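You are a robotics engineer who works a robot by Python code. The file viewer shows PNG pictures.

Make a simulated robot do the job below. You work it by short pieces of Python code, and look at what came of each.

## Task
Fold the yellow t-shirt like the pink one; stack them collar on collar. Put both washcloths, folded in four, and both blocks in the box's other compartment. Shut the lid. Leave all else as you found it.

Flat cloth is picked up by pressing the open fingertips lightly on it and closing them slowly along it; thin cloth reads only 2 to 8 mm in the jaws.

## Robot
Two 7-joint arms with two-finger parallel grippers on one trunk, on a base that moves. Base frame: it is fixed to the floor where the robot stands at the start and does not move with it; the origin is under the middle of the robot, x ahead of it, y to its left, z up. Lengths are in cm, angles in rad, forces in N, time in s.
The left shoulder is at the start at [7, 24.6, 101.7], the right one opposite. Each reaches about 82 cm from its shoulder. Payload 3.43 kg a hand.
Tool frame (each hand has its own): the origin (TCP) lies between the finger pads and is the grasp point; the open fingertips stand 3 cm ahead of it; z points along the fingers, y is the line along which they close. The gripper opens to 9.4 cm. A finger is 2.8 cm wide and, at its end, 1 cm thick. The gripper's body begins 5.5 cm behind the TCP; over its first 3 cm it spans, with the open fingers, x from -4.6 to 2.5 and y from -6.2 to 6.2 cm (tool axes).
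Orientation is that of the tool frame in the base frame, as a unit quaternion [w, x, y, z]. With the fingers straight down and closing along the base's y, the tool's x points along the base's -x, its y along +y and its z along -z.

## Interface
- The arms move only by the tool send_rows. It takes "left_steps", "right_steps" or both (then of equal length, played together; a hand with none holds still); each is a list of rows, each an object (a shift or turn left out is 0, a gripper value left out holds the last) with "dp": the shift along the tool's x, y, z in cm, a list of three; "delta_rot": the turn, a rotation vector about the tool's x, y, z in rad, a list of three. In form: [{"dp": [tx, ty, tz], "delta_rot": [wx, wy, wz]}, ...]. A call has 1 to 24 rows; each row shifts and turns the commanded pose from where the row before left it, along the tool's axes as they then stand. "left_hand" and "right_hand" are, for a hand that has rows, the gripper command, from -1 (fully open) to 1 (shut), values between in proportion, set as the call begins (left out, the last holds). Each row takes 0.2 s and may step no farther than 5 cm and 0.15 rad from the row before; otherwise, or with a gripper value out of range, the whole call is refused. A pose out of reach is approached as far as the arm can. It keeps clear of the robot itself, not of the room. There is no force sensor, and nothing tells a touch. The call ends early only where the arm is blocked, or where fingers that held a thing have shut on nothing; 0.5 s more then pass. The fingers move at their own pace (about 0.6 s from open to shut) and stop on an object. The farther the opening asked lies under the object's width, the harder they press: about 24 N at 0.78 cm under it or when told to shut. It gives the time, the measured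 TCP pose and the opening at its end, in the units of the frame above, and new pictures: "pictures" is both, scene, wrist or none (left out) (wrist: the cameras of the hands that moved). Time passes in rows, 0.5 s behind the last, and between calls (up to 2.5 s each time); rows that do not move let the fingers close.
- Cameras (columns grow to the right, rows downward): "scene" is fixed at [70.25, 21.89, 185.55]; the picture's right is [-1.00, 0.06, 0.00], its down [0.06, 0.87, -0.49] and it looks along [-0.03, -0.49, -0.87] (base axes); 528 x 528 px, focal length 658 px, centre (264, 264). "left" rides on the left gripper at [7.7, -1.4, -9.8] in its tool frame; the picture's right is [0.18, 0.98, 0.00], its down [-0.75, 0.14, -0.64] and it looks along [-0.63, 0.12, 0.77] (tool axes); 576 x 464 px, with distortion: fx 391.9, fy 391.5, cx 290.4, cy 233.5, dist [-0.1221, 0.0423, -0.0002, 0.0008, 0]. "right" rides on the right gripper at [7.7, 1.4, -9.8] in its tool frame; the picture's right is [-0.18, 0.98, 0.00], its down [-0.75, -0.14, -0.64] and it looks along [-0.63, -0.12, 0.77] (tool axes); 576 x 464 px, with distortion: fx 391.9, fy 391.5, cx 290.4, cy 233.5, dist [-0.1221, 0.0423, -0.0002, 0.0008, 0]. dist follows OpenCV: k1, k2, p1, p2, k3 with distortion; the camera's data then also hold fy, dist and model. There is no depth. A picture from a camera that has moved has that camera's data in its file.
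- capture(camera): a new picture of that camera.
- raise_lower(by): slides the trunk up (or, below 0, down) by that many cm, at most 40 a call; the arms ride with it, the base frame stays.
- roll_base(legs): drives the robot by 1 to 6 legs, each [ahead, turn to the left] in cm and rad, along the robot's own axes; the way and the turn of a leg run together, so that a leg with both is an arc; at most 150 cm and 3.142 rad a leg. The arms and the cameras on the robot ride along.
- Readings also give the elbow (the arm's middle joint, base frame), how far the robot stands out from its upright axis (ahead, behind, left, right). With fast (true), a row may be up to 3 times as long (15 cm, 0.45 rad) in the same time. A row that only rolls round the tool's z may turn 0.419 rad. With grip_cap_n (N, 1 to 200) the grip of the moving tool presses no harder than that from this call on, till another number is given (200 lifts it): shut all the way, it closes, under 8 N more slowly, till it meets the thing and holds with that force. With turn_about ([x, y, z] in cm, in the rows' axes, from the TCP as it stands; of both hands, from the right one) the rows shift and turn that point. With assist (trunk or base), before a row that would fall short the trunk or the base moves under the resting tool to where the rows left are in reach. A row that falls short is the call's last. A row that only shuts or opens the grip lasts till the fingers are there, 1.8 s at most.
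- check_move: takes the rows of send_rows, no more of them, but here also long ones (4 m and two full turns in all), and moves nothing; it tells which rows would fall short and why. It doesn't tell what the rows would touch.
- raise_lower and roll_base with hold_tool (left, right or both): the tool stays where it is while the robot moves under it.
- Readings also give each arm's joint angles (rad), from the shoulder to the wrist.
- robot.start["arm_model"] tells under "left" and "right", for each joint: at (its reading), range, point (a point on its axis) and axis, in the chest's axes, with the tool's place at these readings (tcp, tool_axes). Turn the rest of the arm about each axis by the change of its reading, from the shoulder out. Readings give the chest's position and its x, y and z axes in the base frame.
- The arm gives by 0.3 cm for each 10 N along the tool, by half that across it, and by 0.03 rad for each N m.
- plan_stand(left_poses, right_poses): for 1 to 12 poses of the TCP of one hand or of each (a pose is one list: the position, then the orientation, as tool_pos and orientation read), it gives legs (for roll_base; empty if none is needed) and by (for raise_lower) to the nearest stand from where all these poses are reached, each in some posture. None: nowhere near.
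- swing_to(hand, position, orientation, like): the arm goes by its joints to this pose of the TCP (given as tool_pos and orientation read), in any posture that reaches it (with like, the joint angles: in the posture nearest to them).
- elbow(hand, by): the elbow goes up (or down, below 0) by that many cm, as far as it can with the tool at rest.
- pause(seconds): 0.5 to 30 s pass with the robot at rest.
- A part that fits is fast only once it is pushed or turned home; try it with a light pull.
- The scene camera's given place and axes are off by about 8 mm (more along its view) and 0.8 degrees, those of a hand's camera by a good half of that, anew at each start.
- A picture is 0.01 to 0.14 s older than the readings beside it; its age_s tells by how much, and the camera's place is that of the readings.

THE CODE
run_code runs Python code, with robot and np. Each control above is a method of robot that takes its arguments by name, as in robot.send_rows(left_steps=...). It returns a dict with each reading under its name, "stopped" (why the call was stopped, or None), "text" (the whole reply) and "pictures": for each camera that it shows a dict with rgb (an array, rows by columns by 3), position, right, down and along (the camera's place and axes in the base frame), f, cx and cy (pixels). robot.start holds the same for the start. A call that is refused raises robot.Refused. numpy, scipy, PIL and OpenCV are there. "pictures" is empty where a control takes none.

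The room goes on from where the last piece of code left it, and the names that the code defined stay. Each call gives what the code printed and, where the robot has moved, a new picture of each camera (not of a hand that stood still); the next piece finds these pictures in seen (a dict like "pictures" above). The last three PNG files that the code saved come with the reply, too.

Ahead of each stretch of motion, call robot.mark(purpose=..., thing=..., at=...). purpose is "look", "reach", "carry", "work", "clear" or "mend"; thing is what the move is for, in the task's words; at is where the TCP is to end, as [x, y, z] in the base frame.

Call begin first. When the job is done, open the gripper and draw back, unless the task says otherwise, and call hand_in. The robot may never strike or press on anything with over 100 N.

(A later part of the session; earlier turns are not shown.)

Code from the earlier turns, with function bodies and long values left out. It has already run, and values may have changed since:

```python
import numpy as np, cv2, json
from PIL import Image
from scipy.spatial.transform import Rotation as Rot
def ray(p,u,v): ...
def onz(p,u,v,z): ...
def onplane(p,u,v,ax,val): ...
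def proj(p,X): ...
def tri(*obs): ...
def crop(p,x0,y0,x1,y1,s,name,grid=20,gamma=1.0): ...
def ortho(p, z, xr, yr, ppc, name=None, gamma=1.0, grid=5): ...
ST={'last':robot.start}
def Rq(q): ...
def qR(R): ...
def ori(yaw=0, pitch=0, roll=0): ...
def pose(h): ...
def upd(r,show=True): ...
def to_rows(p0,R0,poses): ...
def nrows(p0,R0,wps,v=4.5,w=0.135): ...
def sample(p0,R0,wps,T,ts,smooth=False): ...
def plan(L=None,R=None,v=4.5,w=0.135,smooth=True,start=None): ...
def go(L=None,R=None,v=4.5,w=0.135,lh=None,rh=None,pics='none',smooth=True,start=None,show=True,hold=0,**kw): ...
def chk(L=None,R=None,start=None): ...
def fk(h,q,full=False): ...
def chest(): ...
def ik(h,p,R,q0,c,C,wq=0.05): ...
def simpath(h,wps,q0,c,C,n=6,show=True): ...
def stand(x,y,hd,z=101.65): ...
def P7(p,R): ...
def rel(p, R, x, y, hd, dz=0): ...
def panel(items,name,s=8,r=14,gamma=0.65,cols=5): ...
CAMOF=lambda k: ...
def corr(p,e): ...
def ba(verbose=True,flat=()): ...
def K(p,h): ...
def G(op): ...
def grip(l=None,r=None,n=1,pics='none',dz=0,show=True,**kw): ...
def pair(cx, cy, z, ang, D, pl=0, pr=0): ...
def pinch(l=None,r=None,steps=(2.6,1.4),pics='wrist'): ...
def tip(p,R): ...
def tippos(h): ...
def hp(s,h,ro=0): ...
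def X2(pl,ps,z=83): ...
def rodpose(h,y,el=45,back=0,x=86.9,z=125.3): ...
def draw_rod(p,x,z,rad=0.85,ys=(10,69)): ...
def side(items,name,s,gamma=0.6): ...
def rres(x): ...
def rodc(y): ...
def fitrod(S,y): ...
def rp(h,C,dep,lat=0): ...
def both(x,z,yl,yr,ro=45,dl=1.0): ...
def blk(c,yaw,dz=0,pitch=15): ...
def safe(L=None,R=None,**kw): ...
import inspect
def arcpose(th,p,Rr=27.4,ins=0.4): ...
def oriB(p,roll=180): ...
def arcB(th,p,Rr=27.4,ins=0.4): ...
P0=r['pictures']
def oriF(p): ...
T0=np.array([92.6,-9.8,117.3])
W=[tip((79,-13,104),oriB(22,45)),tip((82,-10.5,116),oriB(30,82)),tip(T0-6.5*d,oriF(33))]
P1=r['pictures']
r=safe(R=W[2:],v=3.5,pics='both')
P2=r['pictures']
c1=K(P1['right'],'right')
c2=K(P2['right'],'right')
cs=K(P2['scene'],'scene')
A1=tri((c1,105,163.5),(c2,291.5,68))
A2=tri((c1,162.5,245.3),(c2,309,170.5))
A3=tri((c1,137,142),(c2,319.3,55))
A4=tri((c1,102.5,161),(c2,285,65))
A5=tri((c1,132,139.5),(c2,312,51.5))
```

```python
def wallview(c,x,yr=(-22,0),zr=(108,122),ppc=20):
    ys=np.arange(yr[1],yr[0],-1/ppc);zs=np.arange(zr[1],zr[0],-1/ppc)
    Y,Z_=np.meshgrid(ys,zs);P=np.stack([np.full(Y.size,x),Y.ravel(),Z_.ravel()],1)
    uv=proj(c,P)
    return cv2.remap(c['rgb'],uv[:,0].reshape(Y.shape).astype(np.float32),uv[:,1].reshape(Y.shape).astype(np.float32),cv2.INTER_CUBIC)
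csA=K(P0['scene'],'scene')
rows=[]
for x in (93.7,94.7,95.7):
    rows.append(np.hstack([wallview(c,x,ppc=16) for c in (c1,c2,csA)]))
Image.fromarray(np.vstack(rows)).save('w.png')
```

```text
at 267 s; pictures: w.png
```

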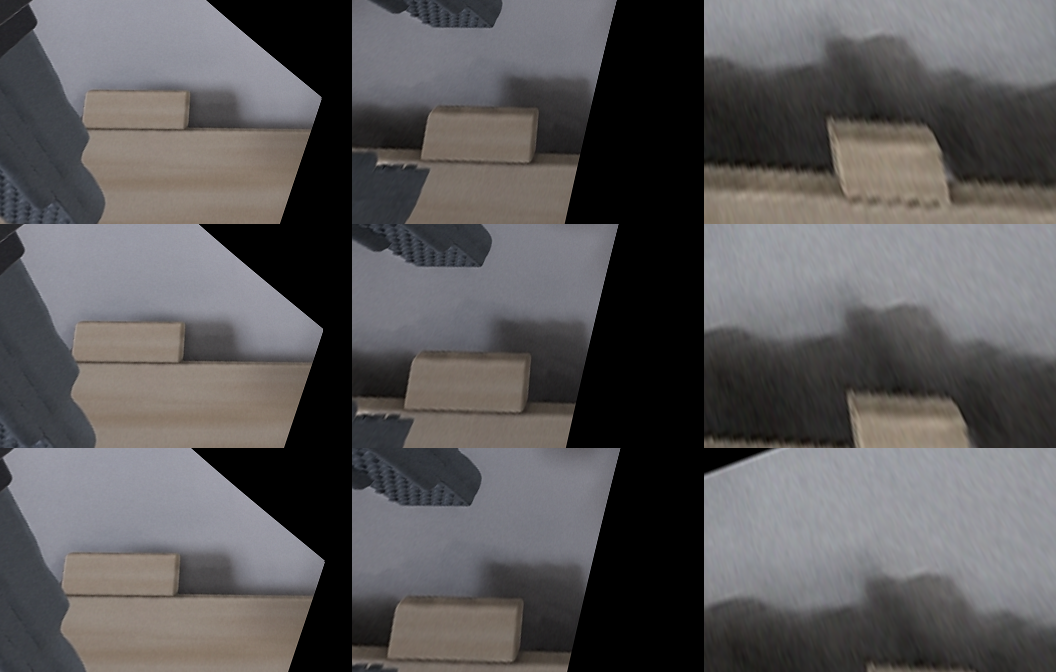

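```python
p,R=pose('right')
for sy in(-1,1):
    for x,z in((1.4,3),(1.0,3),(0.7,3),(-1.4,3),(1.4,1)):
        print(sy,x,z,proj(c2,(p+R.apply([x,sy*1.61,z]))[None]).round(1))
crop(P2['right'],170,120,420,260,4,'a.png',gamma=0.7,grid=10)
HX,HZ,YT=86.07,90.1,-9.25
def lidpt(th,r_,n_):
    t=np.radians(th);rh=np.array([-np.cos(t),0,np.sin(t)]);nh=np.array([np.sin(t),0,np.cos(t)])
    return np.array([HX,YT,HZ])+r_*rh+n_*nh
GO=2.6
def oriL(p): return Rot.from_euler('z',-0.8,degrees=True)*oriF(p)
def rear(th,p,D=0.9,cl=0.0):
    R=oriL(p);d=R.apply([0,0,1]);e=-R.apply([0,1,0])
    return tip(lidpt(th,27.6,0.6)+D*d+(cl-GO/2)*e,R)
def low(th,p,rL,dn=0):
    R=oriL(p);e=-R.apply([0,1,0]);dl=np.radians(p-(90-th))
    n_=min(0,(27.6-rL)*np.tan(dl))+dn
    return tip(lidpt(th,rL,n_)+GO/2*e,R)
def inlid(th,P):
    t=np.radians(th);rh=np.array([-np.cos(t),0,np.sin(t)]);nh=np.array([np.sin(t),0,np.cos(t)]);v=P-np.array([HX,YT,HZ]);return np.round([v@rh,v@nh],2)
print(lidpt(102.65,27.6,0),lidpt(102.65,27.6,.6))
for th in(102.65,96,90,85,80):
    p_,R_=rear(th,33)
    print(th,p_.round(2),'front tip',inlid(th,p_+R_.apply([0,GO/2,3])),'rear tip',inlid(th,p_+R_.apply([0,-GO/2,3])))
```

```text
-1 1.4 3 [[240.4 157.5]]
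-1 1.0 3 [[243.2 166.9]]
-1 0.7 3 [[245.3 173.7]]
-1 -1.4 3 [[258.7 217.4]]
-1 1.4 1 [[234.2 187.9]]
1 1.4 3 [[328.5 142.3]]
1 1.0 3 [[330.  152.1]]
1 0.7 3 [[331.  159.4]]
1 -1.4 3 [[337.6 205.3]]
1 1.4 1 [[333.5 171.5]]
[ 92.11425665  -9.25       117.03003828] [ 92.69969227  -9.25       116.89864139]
102.65 [ 90.47  -9.22 117.95] front tip [25.11 -0.57] rear tip [26.97  1.24]
96 [ 87.32  -9.22 118.54] front tip [25.26 -0.85] rear tip [26.9   1.17]
90 [ 84.44  -9.22 118.75] front tip [25.43 -1.09] rear tip [26.85  1.09]
85 [ 82.03  -9.22 118.7 ] front tip [25.58 -1.27] rear tip [26.81  1.02]
80 [ 79.63  -9.22 118.44] front tip [25.76 -1.44] rear tip [26.77  0.95]
at 267 s; pictures: a.png
```

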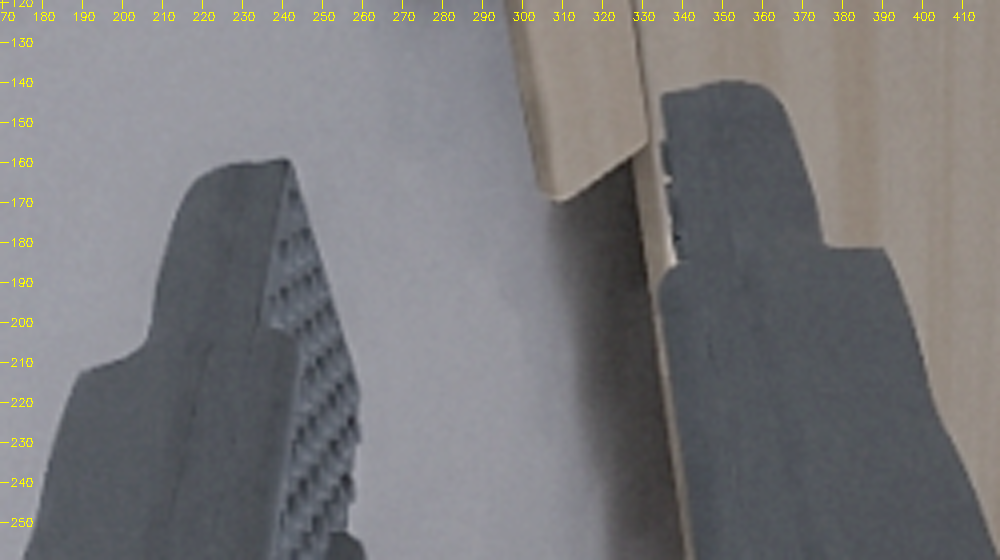

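```python
tgt=rear(102.65,33,0.9,0.25)
robot.mark(purpose='reach',thing='lid',at=list(tgt[0]))
r=safe(R=[rear(102.65,33,-2.2,0.3),tgt],v=1.5,rh=G(GO),pics='both');P3=r['pictures']
print(tgt[0])
c3=K(P3['right'],'right')
im=P3['right']['rgb'].copy()
for y in(-12.2,-6.3):
    for r_,n_ in((27.6,0),(27.6,.6),(25.6,0)):
        q=lidpt(102.65,r_,n_);q[1]=y;q[0]+=0.013*(y-YT);u,v=proj(c3,q[None])[0];cv2.circle(im,(int(round(u)),int(round(v))),1,(255,0,0),-1)
crop({'rgb':im},160,20,420,300,3,'a.png',gamma=0.7,grid=20)
```

```text
t 268.6 stopped: None
  left [ 65.1   43.88 111.93] yaw/pitch/roll [-99.1  -0.2   5.2] open 9.39 elbow [44.9, 71.4, 124.4]
  right [ 90.77  -9.26 118.15] yaw/pitch/roll [ 89.4  -0.4 -33. ] open 2.6 elbow [48.7, -15.4, 125.1]
[ 90.67554352  -9.22173572 118.0879786 ]
at 269 s; pictures: scene, right, a.png
```

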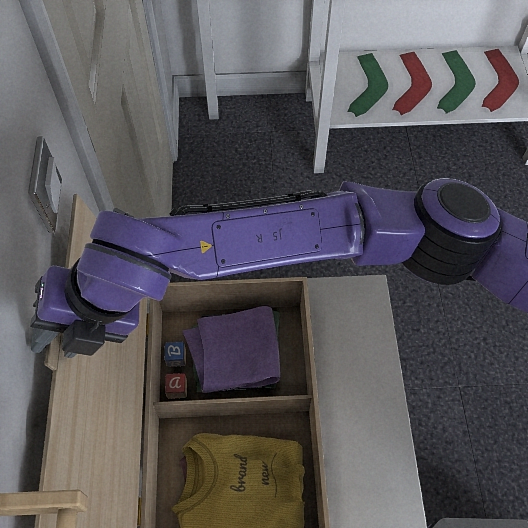

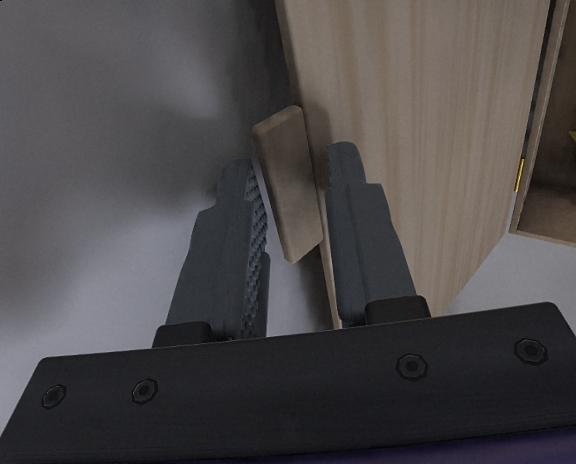

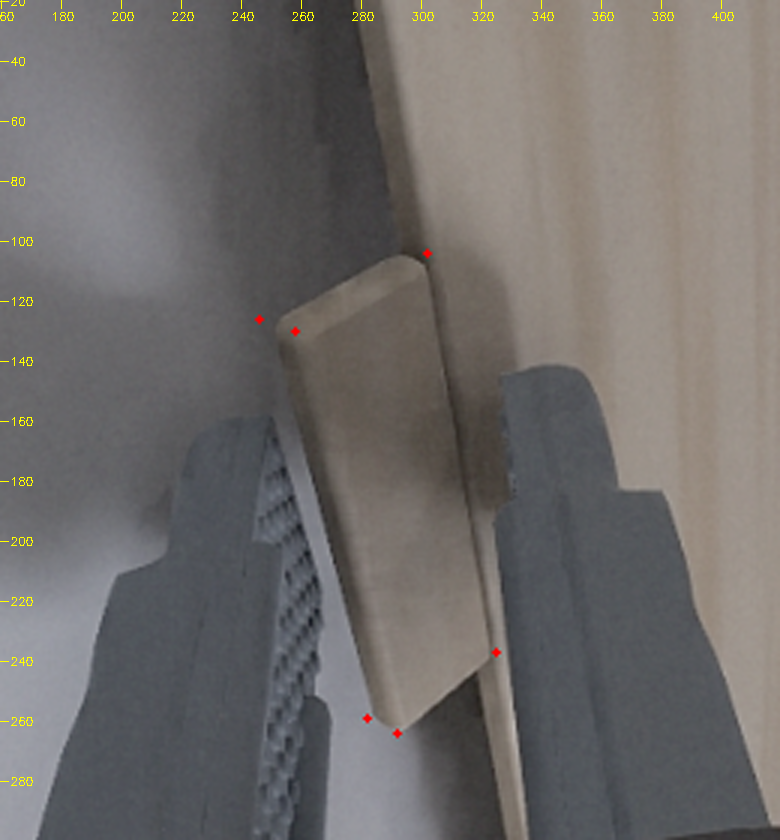

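```python
W=[rear(101,33),rear(97,33),rear(93,33),rear(89,33),low(82,34,25.45),low(75,38,25.5),low(68,42,25.5)]
robot.mark(purpose='work',thing='lid',at=list(low(0,78,26.15)[0]))
r=safe(R=W,v=1.6,pics='both');P4=r['pictures']
def ovl(P,th,name='a.png'):
    c=K(P['right'],'right');im=P['right']['rgb'].copy()
    for y in(-12.2,-6.3):
        for r_,n_ in((27.6,0),(27.6,.6),(25.6,0)):
            q=lidpt(th,r_,n_);q[1]=y;q[0]+=0.013*(y-YT);u,v=proj(c,q[None])[0];cv2.circle(im,(int(round(u)),int(round(v))),1,(255,0,0),-1)
    crop({'rgb':im},160,20,420,300,3,name,gamma=0.7,grid=20)
ovl(P4,68)
```

```text
t 271.1 stopped: None
  left [ 65.1   43.87 111.92] yaw/pitch/roll [-99.1  -0.2   5.2] open 9.39 elbow [44.9, 71.4, 124.3]
  right [ 75.46  -9.17 116.78] yaw/pitch/roll [ 88.9   0.1 -42.3] open 2.64 elbow [36.1, -27.4, 121.9]
at 271 s; pictures: scene, right, a.png
```

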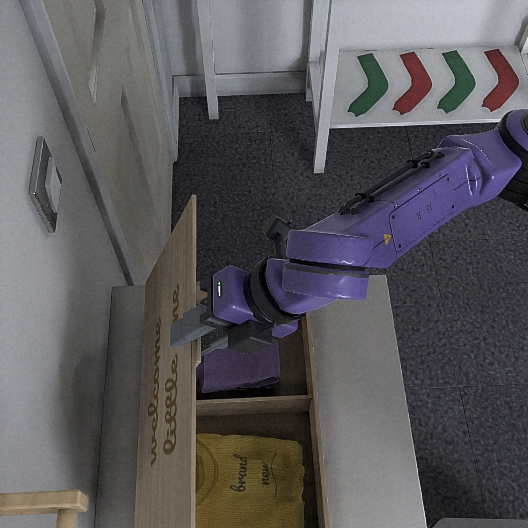

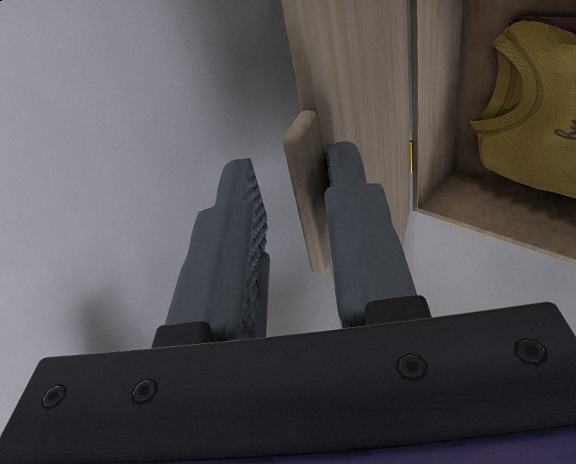

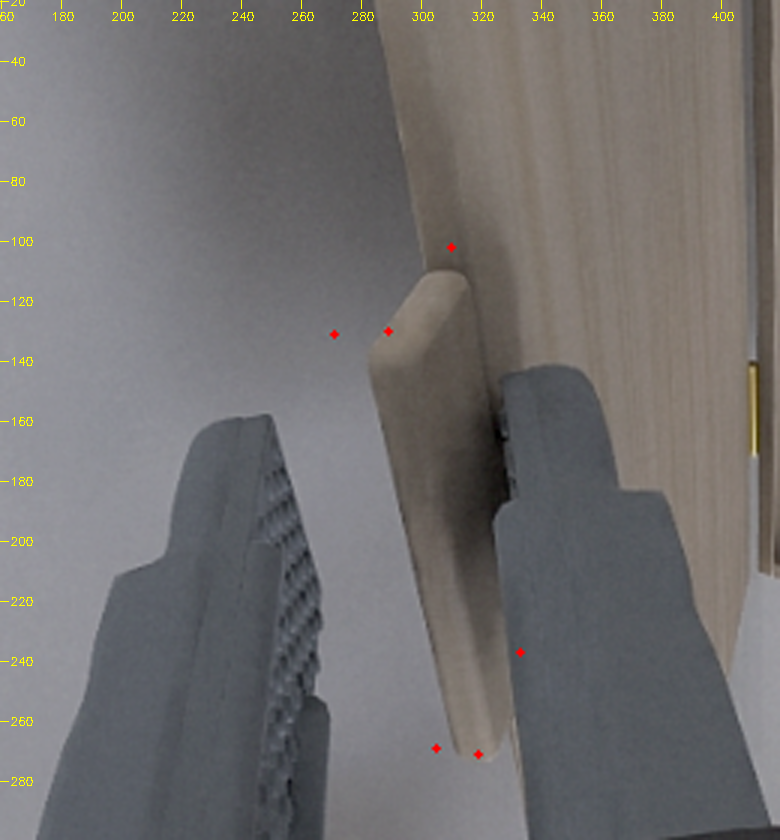

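```python
WB=[low(60,45,25.6),low(50,49,25.7),low(40,54,25.85),low(30,60,26.0),low(20,66,26.1),low(10,72,26.15),low(0,78,26.15)]
q0=ST['last']['right_joint angles'];cc=np.array(ST['last']['chest position']);CC=np.array(ST['last']['chest axes']).T
pe,Re=low(0,78,26.15)
ret=[(pe+np.array([-3,0,-0.3]),Re),(pe+np.array([-7,0,5]),oriL(65))]
for back in(8,11):
    print(back);simpath('right',[pose('right')]+WB+ret,q0,cc-back*CC[:,0],CC)
```

```text
8
right [ 75.5  -9.2 116.8] err 0.0 q [1.56 0.91 1.85 1.56 0.75 1.44 1.75] elbow [ 34. -23. 122.]
right [ 72.1  -9.2 115.3] err 0.01 q [1.5  1.05 1.86 1.76 0.72 1.38 1.86] elbow [ 30. -25. 121.]
right [ 68.1  -9.2 112.7] err 0.0 q [1.41 1.21 1.86 1.98 0.64 1.27 2.02] elbow [ 26. -27. 120.]
right [ 64.6  -9.2 109.5] err 0.0 q [1.3  1.35 1.84 2.17 0.5  1.11 2.23] elbow [ 22. -29. 120.]
right [ 61.6  -9.2 105.7] err 0.0 q [1.17 1.47 1.78 2.29 0.2  0.96 2.53] elbow [ 19. -29. 120.]
right [ 59.3  -9.2 101.3] err 0.0 q [ 1.03  1.51  1.69  2.33 -0.24  0.88  2.88] elbow [ 17. -29. 119.]
right [57.8 -9.2 96.6] err 0.67 q [ 0.02  1.37  2.53  2.28 -0.62  0.89  2.97] elbow [ 16. -29. 114.]
right [57.3 -9.2 91.7] err 2.26 q [-0.09  1.17  2.53  2.16 -0.89  0.91  2.97] elbow [ 15. -26. 108.]
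right [54.3 -9.2 91.4] err 3.02 q [-0.17  1.21  2.53  2.24 -0.98  1.02  2.97] elbow [ 14. -27. 109.]
right [50.3 -9.2 96.7] err 2.77 q [ 1.99  1.83  0.46  2.47 -0.58  0.78  2.94] elbow [  9. -28. 116.]
11
right [ 75.5  -9.2 116.8] err 0.0 q [1.57 0.82 1.84 1.4  0.77 1.41 1.69] elbow [ 33. -21. 122.]
right [ 72.1  -9.2 115.3] err 0.01 q [1.51 0.96 1.86 1.62 0.73 1.36 1.81] elbow [ 30. -24. 121.]
right [ 68.1  -9.2 112.7] err 0.0 q [1.41 1.12 1.87 1.86 0.65 1.25 1.97] elbow [ 25. -26. 120.]
right [ 64.6  -9.2 109.5] err 0.0 q [1.29 1.27 1.86 2.05 0.51 1.11 2.18] elbow [ 21. -28. 119.]
right [ 61.6  -9.2 105.7] err 0.0 q [1.15 1.38 1.82 2.18 0.24 0.95 2.47] elbow [ 18. -29. 119.]
right [ 59.3  -9.2 101.3] err 0.0 q [ 1.    1.43  1.76  2.23 -0.17  0.86  2.82] elbow [ 16. -29. 118.]
right [57.8 -9.2 96.6] err 0.01 q [ 0.17  1.31  2.43  2.19 -0.57  0.81  2.97] elbow [ 14. -28. 113.]
right [57.3 -9.2 91.7] err 1.61 q [-0.01  1.11  2.52  2.07 -0.83  0.8   2.97] elbow [ 13. -25. 107.]
right [54.3 -9.2 91.4] err 2.41 q [-0.08  1.17  2.52  2.16 -0.89  0.91  2.97] elbow [ 12. -26. 108.]
right [50.3 -9.2 96.7] err 2.1 q [-0.03  1.57  2.53  2.43 -0.49  0.99  2.97] elbow [ 12. -29. 119.]
at 271 s; pictures: none, as the robot has not moved
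```

```python
def mkWB(p1):
    ths=[60,50,40,30,20,10,0];rl=[25.6,25.7,25.85,26.0,26.1,26.15,26.2]
    return [low(t,42+(p1-42)*(68-t)/68,r_) for t,r_ in zip(ths,rl)]
for back,p1 in((10,55),(12,60),(12,65)):
    WB=mkWB(p1);pe,Re=WB[-1]
    ret=[(pe+np.array([-3,0,-0.2]),Re),(pe+np.array([-6,0,7]),oriL(45))]
    print(back,p1);simpath('right',WB+ret,q0,cc-back*CC[:,0],CC)
```

```text
10 55
right [ 72.1  -9.2 115.3] err 0.0 q [1.52 0.98 1.85 1.65 0.74 1.39 1.8 ] elbow [ 30. -24. 121.]
right [ 68.3  -9.2 112.8] err 0.02 q [1.45 1.12 1.85 1.85 0.69 1.32 1.92] elbow [ 27. -26. 120.]
right [ 64.9  -9.2 109.6] err 0.02 q [1.36 1.24 1.84 2.02 0.63 1.23 2.06] elbow [ 23. -28. 120.]
right [ 62.   -9.2 105.8] err 0.0 q [1.26 1.35 1.8  2.15 0.51 1.11 2.22] elbow [ 20. -29. 119.]
right [ 59.8  -9.2 101.4] err 0.0 q [1.15 1.4  1.75 2.21 0.34 1.   2.4 ] elbow [ 18. -29. 119.]
right [58.6 -9.2 96.8] err 0.0 q [1.05 1.4  1.69 2.21 0.11 0.9  2.6 ] elbow [ 18. -29. 118.]
right [58.2 -9.2 91.9] err 0.0 q [ 0.94  1.35  1.65  2.14 -0.14  0.84  2.8 ] elbow [ 19. -28. 116.]
right [55.2 -9.2 91.7] err 0.01 q [ 0.9   1.43  1.63  2.22 -0.22  0.85  2.87] elbow [ 17. -29. 117.]
right [52.2 -9.2 98.9] err 0.0 q [1.06 1.59 1.74 2.41 0.34 1.   2.42] elbow [ 13. -29. 121.]
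12 60
right [ 72.1  -9.2 115.3] err 0.0 q [1.52 0.93 1.85 1.56 0.74 1.36 1.78] elbow [ 29. -23. 121.]
right [ 68.3  -9.2 112.8] err 0.02 q [1.44 1.07 1.86 1.79 0.68 1.29 1.92] elbow [ 26. -26. 120.]
right [ 64.8  -9.2 109.6] err 0.02 q [1.34 1.2  1.85 1.96 0.6  1.18 2.07] elbow [ 22. -27. 119.]
right [ 61.9  -9.2 105.8] err 0.0 q [1.23 1.31 1.82 2.09 0.47 1.06 2.25] elbow [ 19. -28. 119.]
right [ 59.7  -9.2 101.4] err 0.0 q [1.12 1.36 1.77 2.16 0.26 0.95 2.46] elbow [ 17. -28. 118.]
right [58.4 -9.2 96.8] err 0.0 q [ 1.    1.36  1.73  2.15 -0.    0.86  2.69] elbow [ 17. -28. 117.]
right [57.9 -9.2 91.9] err 0.0 q [ 0.87  1.31  1.7   2.08 -0.28  0.81  2.91] elbow [ 17. -28. 115.]
right [54.9 -9.2 91.7] err 0.01 q [ 0.8   1.39  1.72  2.17 -0.37  0.84  2.97] elbow [ 15. -28. 116.]
right [51.9 -9.2 98.9] err 0.0 q [1.01 1.54 1.81 2.35 0.37 1.01 2.39] elbow [ 13. -29. 120.]
12 65
right [ 72.1  -9.2 115.3] err 0.0 q [1.52 0.93 1.85 1.57 0.74 1.35 1.79] elbow [ 29. -23. 121.]
right [ 68.2  -9.2 112.8] err 0.0 q [1.42 1.09 1.86 1.8  0.67 1.26 1.94] elbow [ 25. -26. 120.]
right [ 64.7  -9.2 109.6] err 0.0 q [1.32 1.22 1.85 1.99 0.57 1.15 2.11] elbow [ 22. -27. 119.]
right [ 61.8  -9.2 105.8] err 0.0 q [1.21 1.32 1.82 2.12 0.4  1.02 2.32] elbow [ 19. -28. 119.]
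right [ 59.6  -9.2 101.4] err 0.0 q [1.08 1.38 1.77 2.18 0.15 0.91 2.56] elbow [ 17. -28. 118.]
right [58.2 -9.2 96.7] err 0.0 q [ 0.95  1.37  1.73  2.16 -0.17  0.84  2.82] elbow [ 16. -28. 117.]
right [57.7 -9.2 91.9] err 0.0 q [ 0.54  1.29  2.01  2.08 -0.46  0.8   2.97] elbow [ 16. -28. 113.]
right [54.7 -9.2 91.7] err 0.01 q [ 0.21  1.33  2.29  2.16 -0.53  0.81  2.97] elbow [ 13. -28. 113.]
right [51.7 -9.2 98.9] err 0.0 q [0.46 1.54 2.37 2.36 0.36 1.02 2.37] elbow [ 12. -29. 120.]
at 271 s; pictures: none, as the robot has not moved
```

```python
r=upd(robot.roll_base(legs=[[-10,0]],hold_tool='right'))
print(r['text'])
WB=mkWB(55);pe,Re=WB[-1]
chk(R=WB+[(pe+np.array([-3,0,-0.2]),Re),(pe+np.array([-6,0,7]),oriL(45))])
```

```text
t 273.9 stopped: None
  left [ 55.37  44.74 111.89] yaw/pitch/roll [-99.   -0.2   5.2] open 9.39 elbow [35.1, 72.2, 124.3]
  right [ 75.73  -9.2  116.74] yaw/pitch/roll [ 89.    0.1 -42.2] open 2.64 elbow [33.1, -22.0, 122.3]
t: 273.9
left_tool_pos: [55.37, 44.74, 111.89]
left_orientation: [0.033, 0.76, 0.649, 0.031]
left_opening: 9.39
left_joint angles: [1.749, 1.124, 1.662, 2.08, -0.738, -2.096, 0.04]
left_elbow: [35.1, 72.2, 124.3]
right_tool_pos: [75.73, -9.2, 116.74]
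right_orientation: [0.253, -0.654, 0.666, -0.256]
right_opening: 2.64
right_joint angles: [1.578, 0.855, 1.829, 1.449, 0.775, 1.408, 1.714]
right_elbow: [33.1, -22.0, 122.3]
trunk travel left (down, up): [-79.4, 4.6]
robot x, y, heading: [8.8, 24.97, -0.087]
stands out: [73.0, 27.0, 56.0, 52.0]
chest position: [9.08, 24.88, 121.35]
chest axes: [[0.9961, -0.0878, -0.0007], [0.0878, 0.9961, 0.0], [0.0007, -0.0001, 1.0]]
every row is in reach
at 274 s; pictures: scene, left
```

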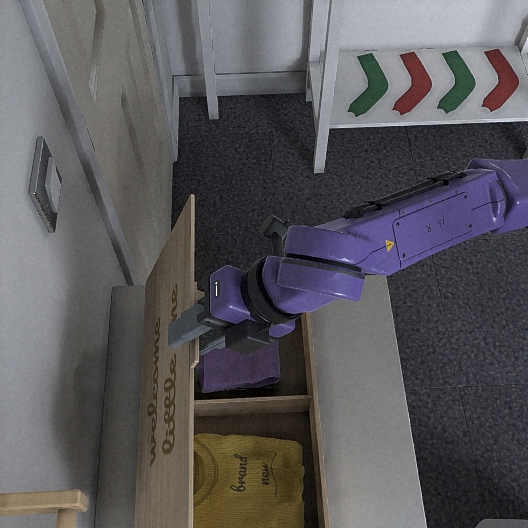

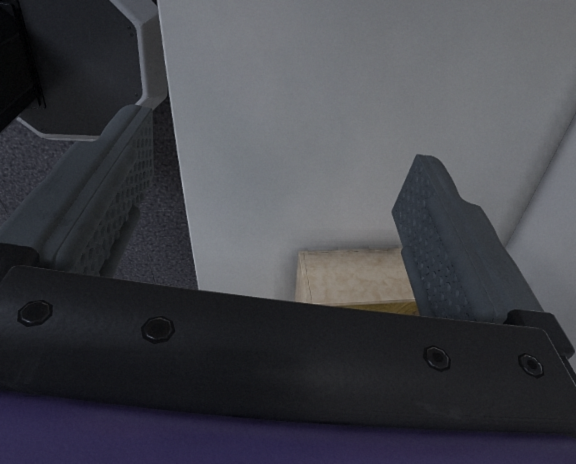

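```python
pf=lambda t:42+13*(68-t)/68
W=WB[:5]+[low(13,pf(13),26.15)]
r=safe(R=W,v=2.3,pics='both');P5=r['pictures'];print(W[-1][0])
ovl(P5,13)
c5=K(P5['right'],'right')
ortho(c5,89.95,(54,66),(-14,2),40,'o.png',grid=1,gamma=0.7)
```

```text
t 276.7 stopped: None
  left [ 55.31  44.71 111.93] yaw/pitch/roll [-99.1  -0.2   5.2] open 9.39 elbow [35.2, 72.2, 124.3]
  right [58.8  -9.21 98.21] yaw/pitch/roll [ 89.1  -0.1 -52.2] open 2.64 elbow [18.2, -28.9, 118.5]
[58.85242691 -9.22780846 98.19627701]
at 277 s; pictures: scene, right, a.png, o.png
```

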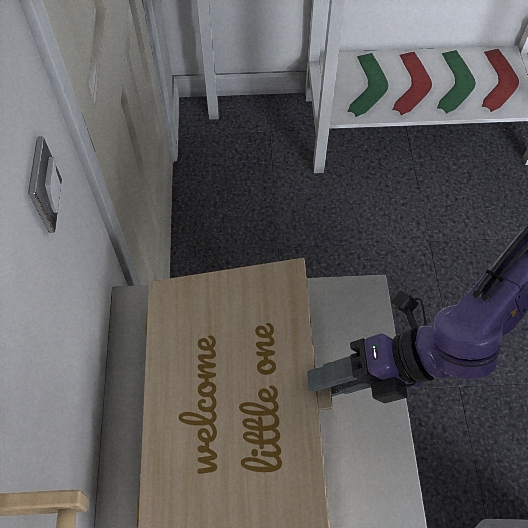

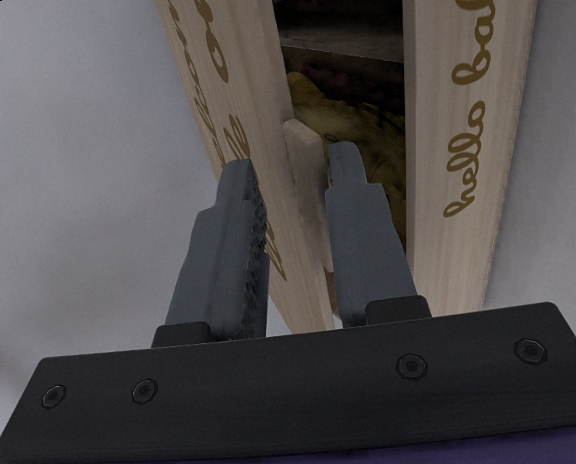

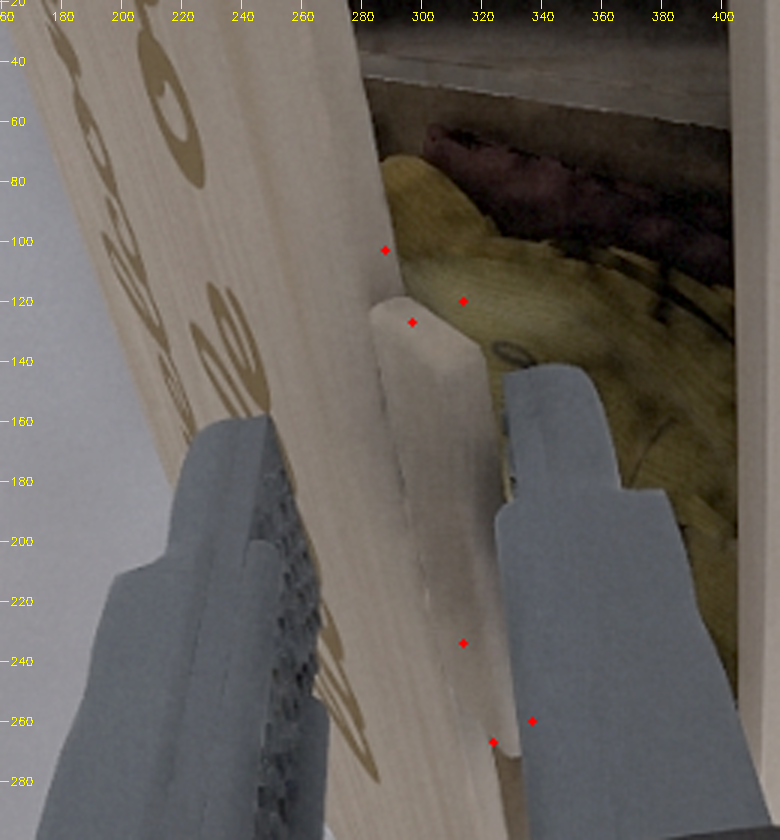

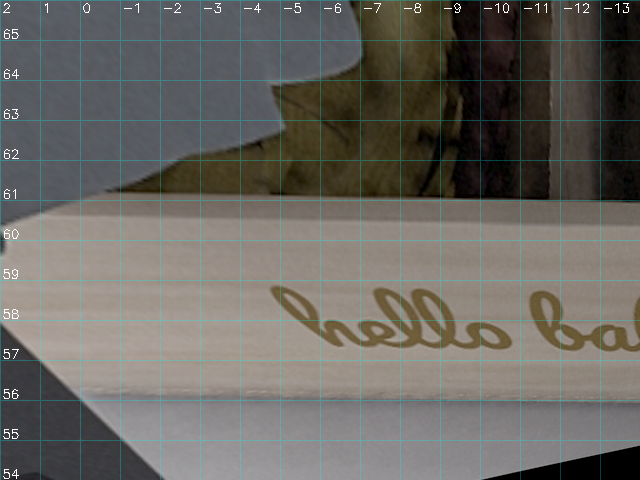

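```python
W=[low(7,pf(7),26.2),low(2.5,pf(2.5),26.25),low(-0.7,55,26.25)]
r=safe(R=W,v=1.1,pics='both');P6=r['pictures'];print(W[-1][0])
ovl(P6,0)
```

```text
t 278.6 stopped: None
  left [ 55.33  44.75 111.91] yaw/pitch/roll [-99.   -0.2   5.2] open 9.39 elbow [35.1, 72.2, 124.3]
  right [58.2  -9.21 91.66] yaw/pitch/roll [ 89.4   0.  -55.2] open 2.6 elbow [19.0, -28.5, 116.5]
[58.12217053 -9.22609945 91.59492968]
at 279 s; pictures: scene, right, a.png
```

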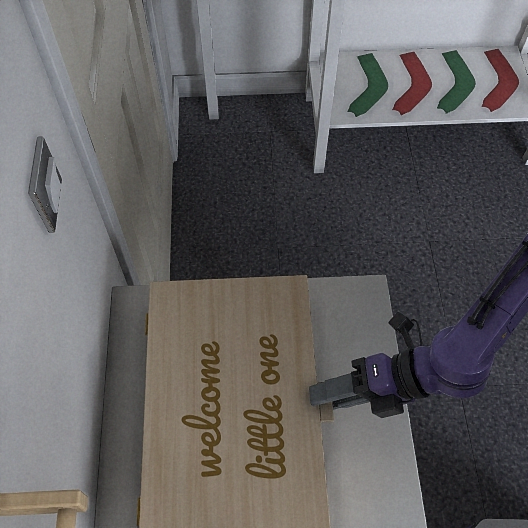

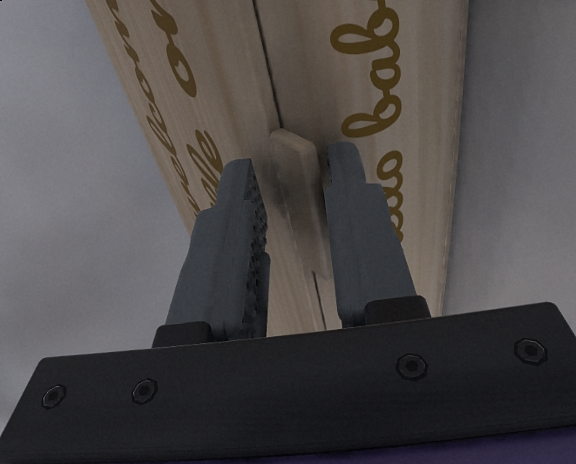

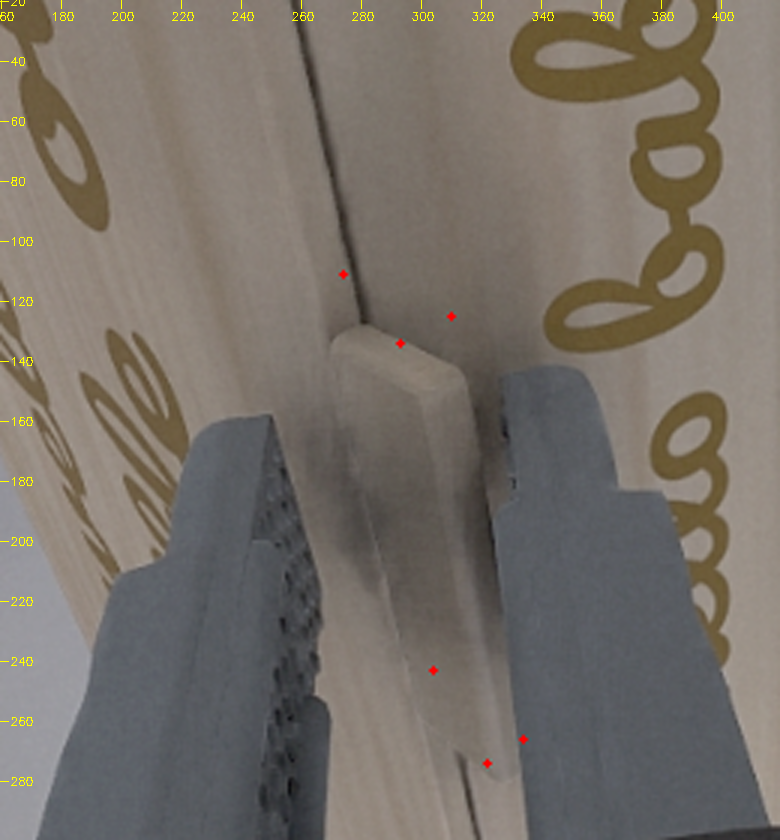

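```python
pe,Re=pose('right')
W=[(pe+np.array([-3.5,0,0]),Re),(pe+np.array([-6.5,-1,8]),oriL(42))]
robot.mark(purpose='clear',thing='lid',at=list(W[-1][0]))
r=safe(R=W,v=3,rh=-1,pics='both');P7=r['pictures']
l=robot.capture(camera='left');Image.fromarray(l['pictures']['left']['rgb']).save('l.png')
```

```text
t 280.1 stopped: None
  left [ 55.33  44.74 111.91] yaw/pitch/roll [-99.1  -0.2   5.2] open 9.39 elbow [35.2, 72.2, 124.3]
  right [ 51.64 -10.24  99.55] yaw/pitch/roll [ 89.1   0.2 -42.4] open 9.39 elbow [12.3, -29.3, 121.2]
at 280 s; pictures: scene, right, l.png
```

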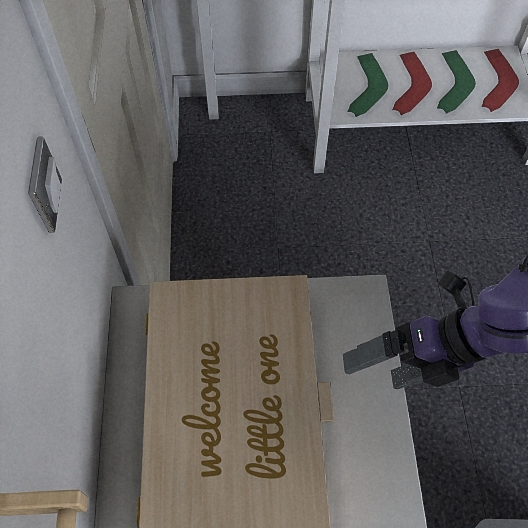

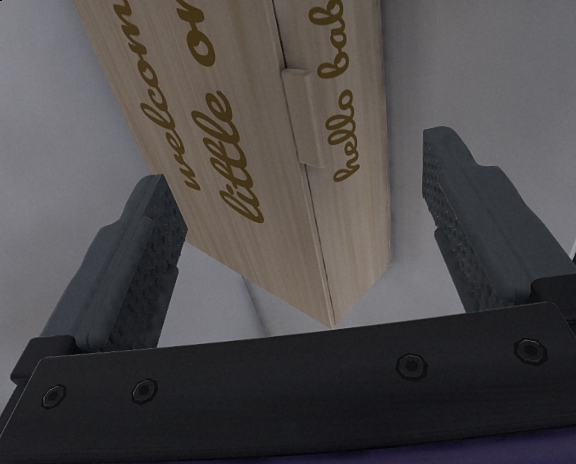

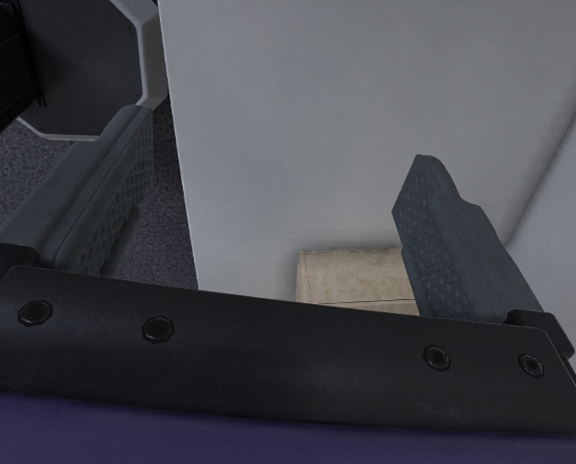

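```python
s0=robot.start['pictures']['scene']['rgb'];s1=P7['scene']['rgb']
Image.fromarray(np.hstack([s0,s1])).save('cmp.png')
```

```text
at 280 s; pictures: cmp.png
```

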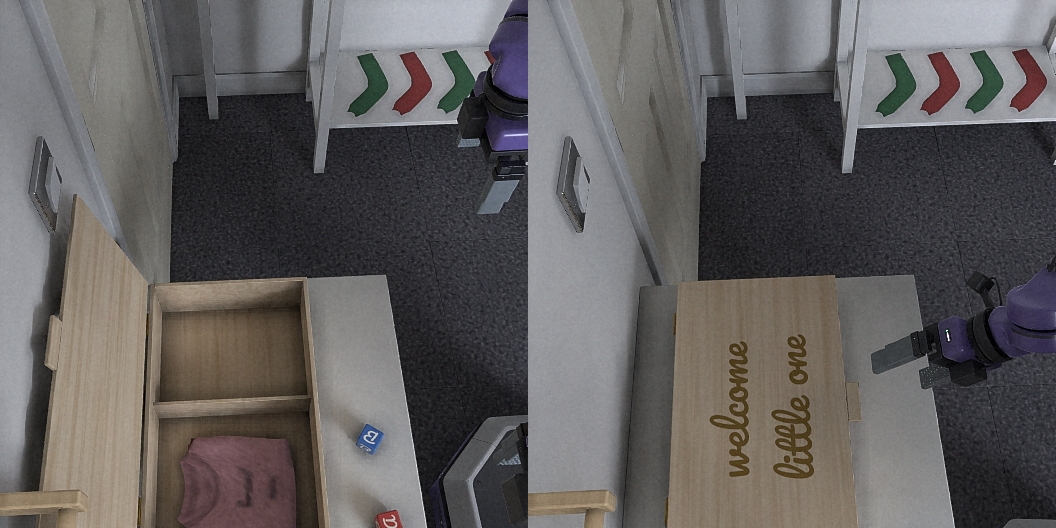

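Request:
hand_in()

```text
Handed in.
```

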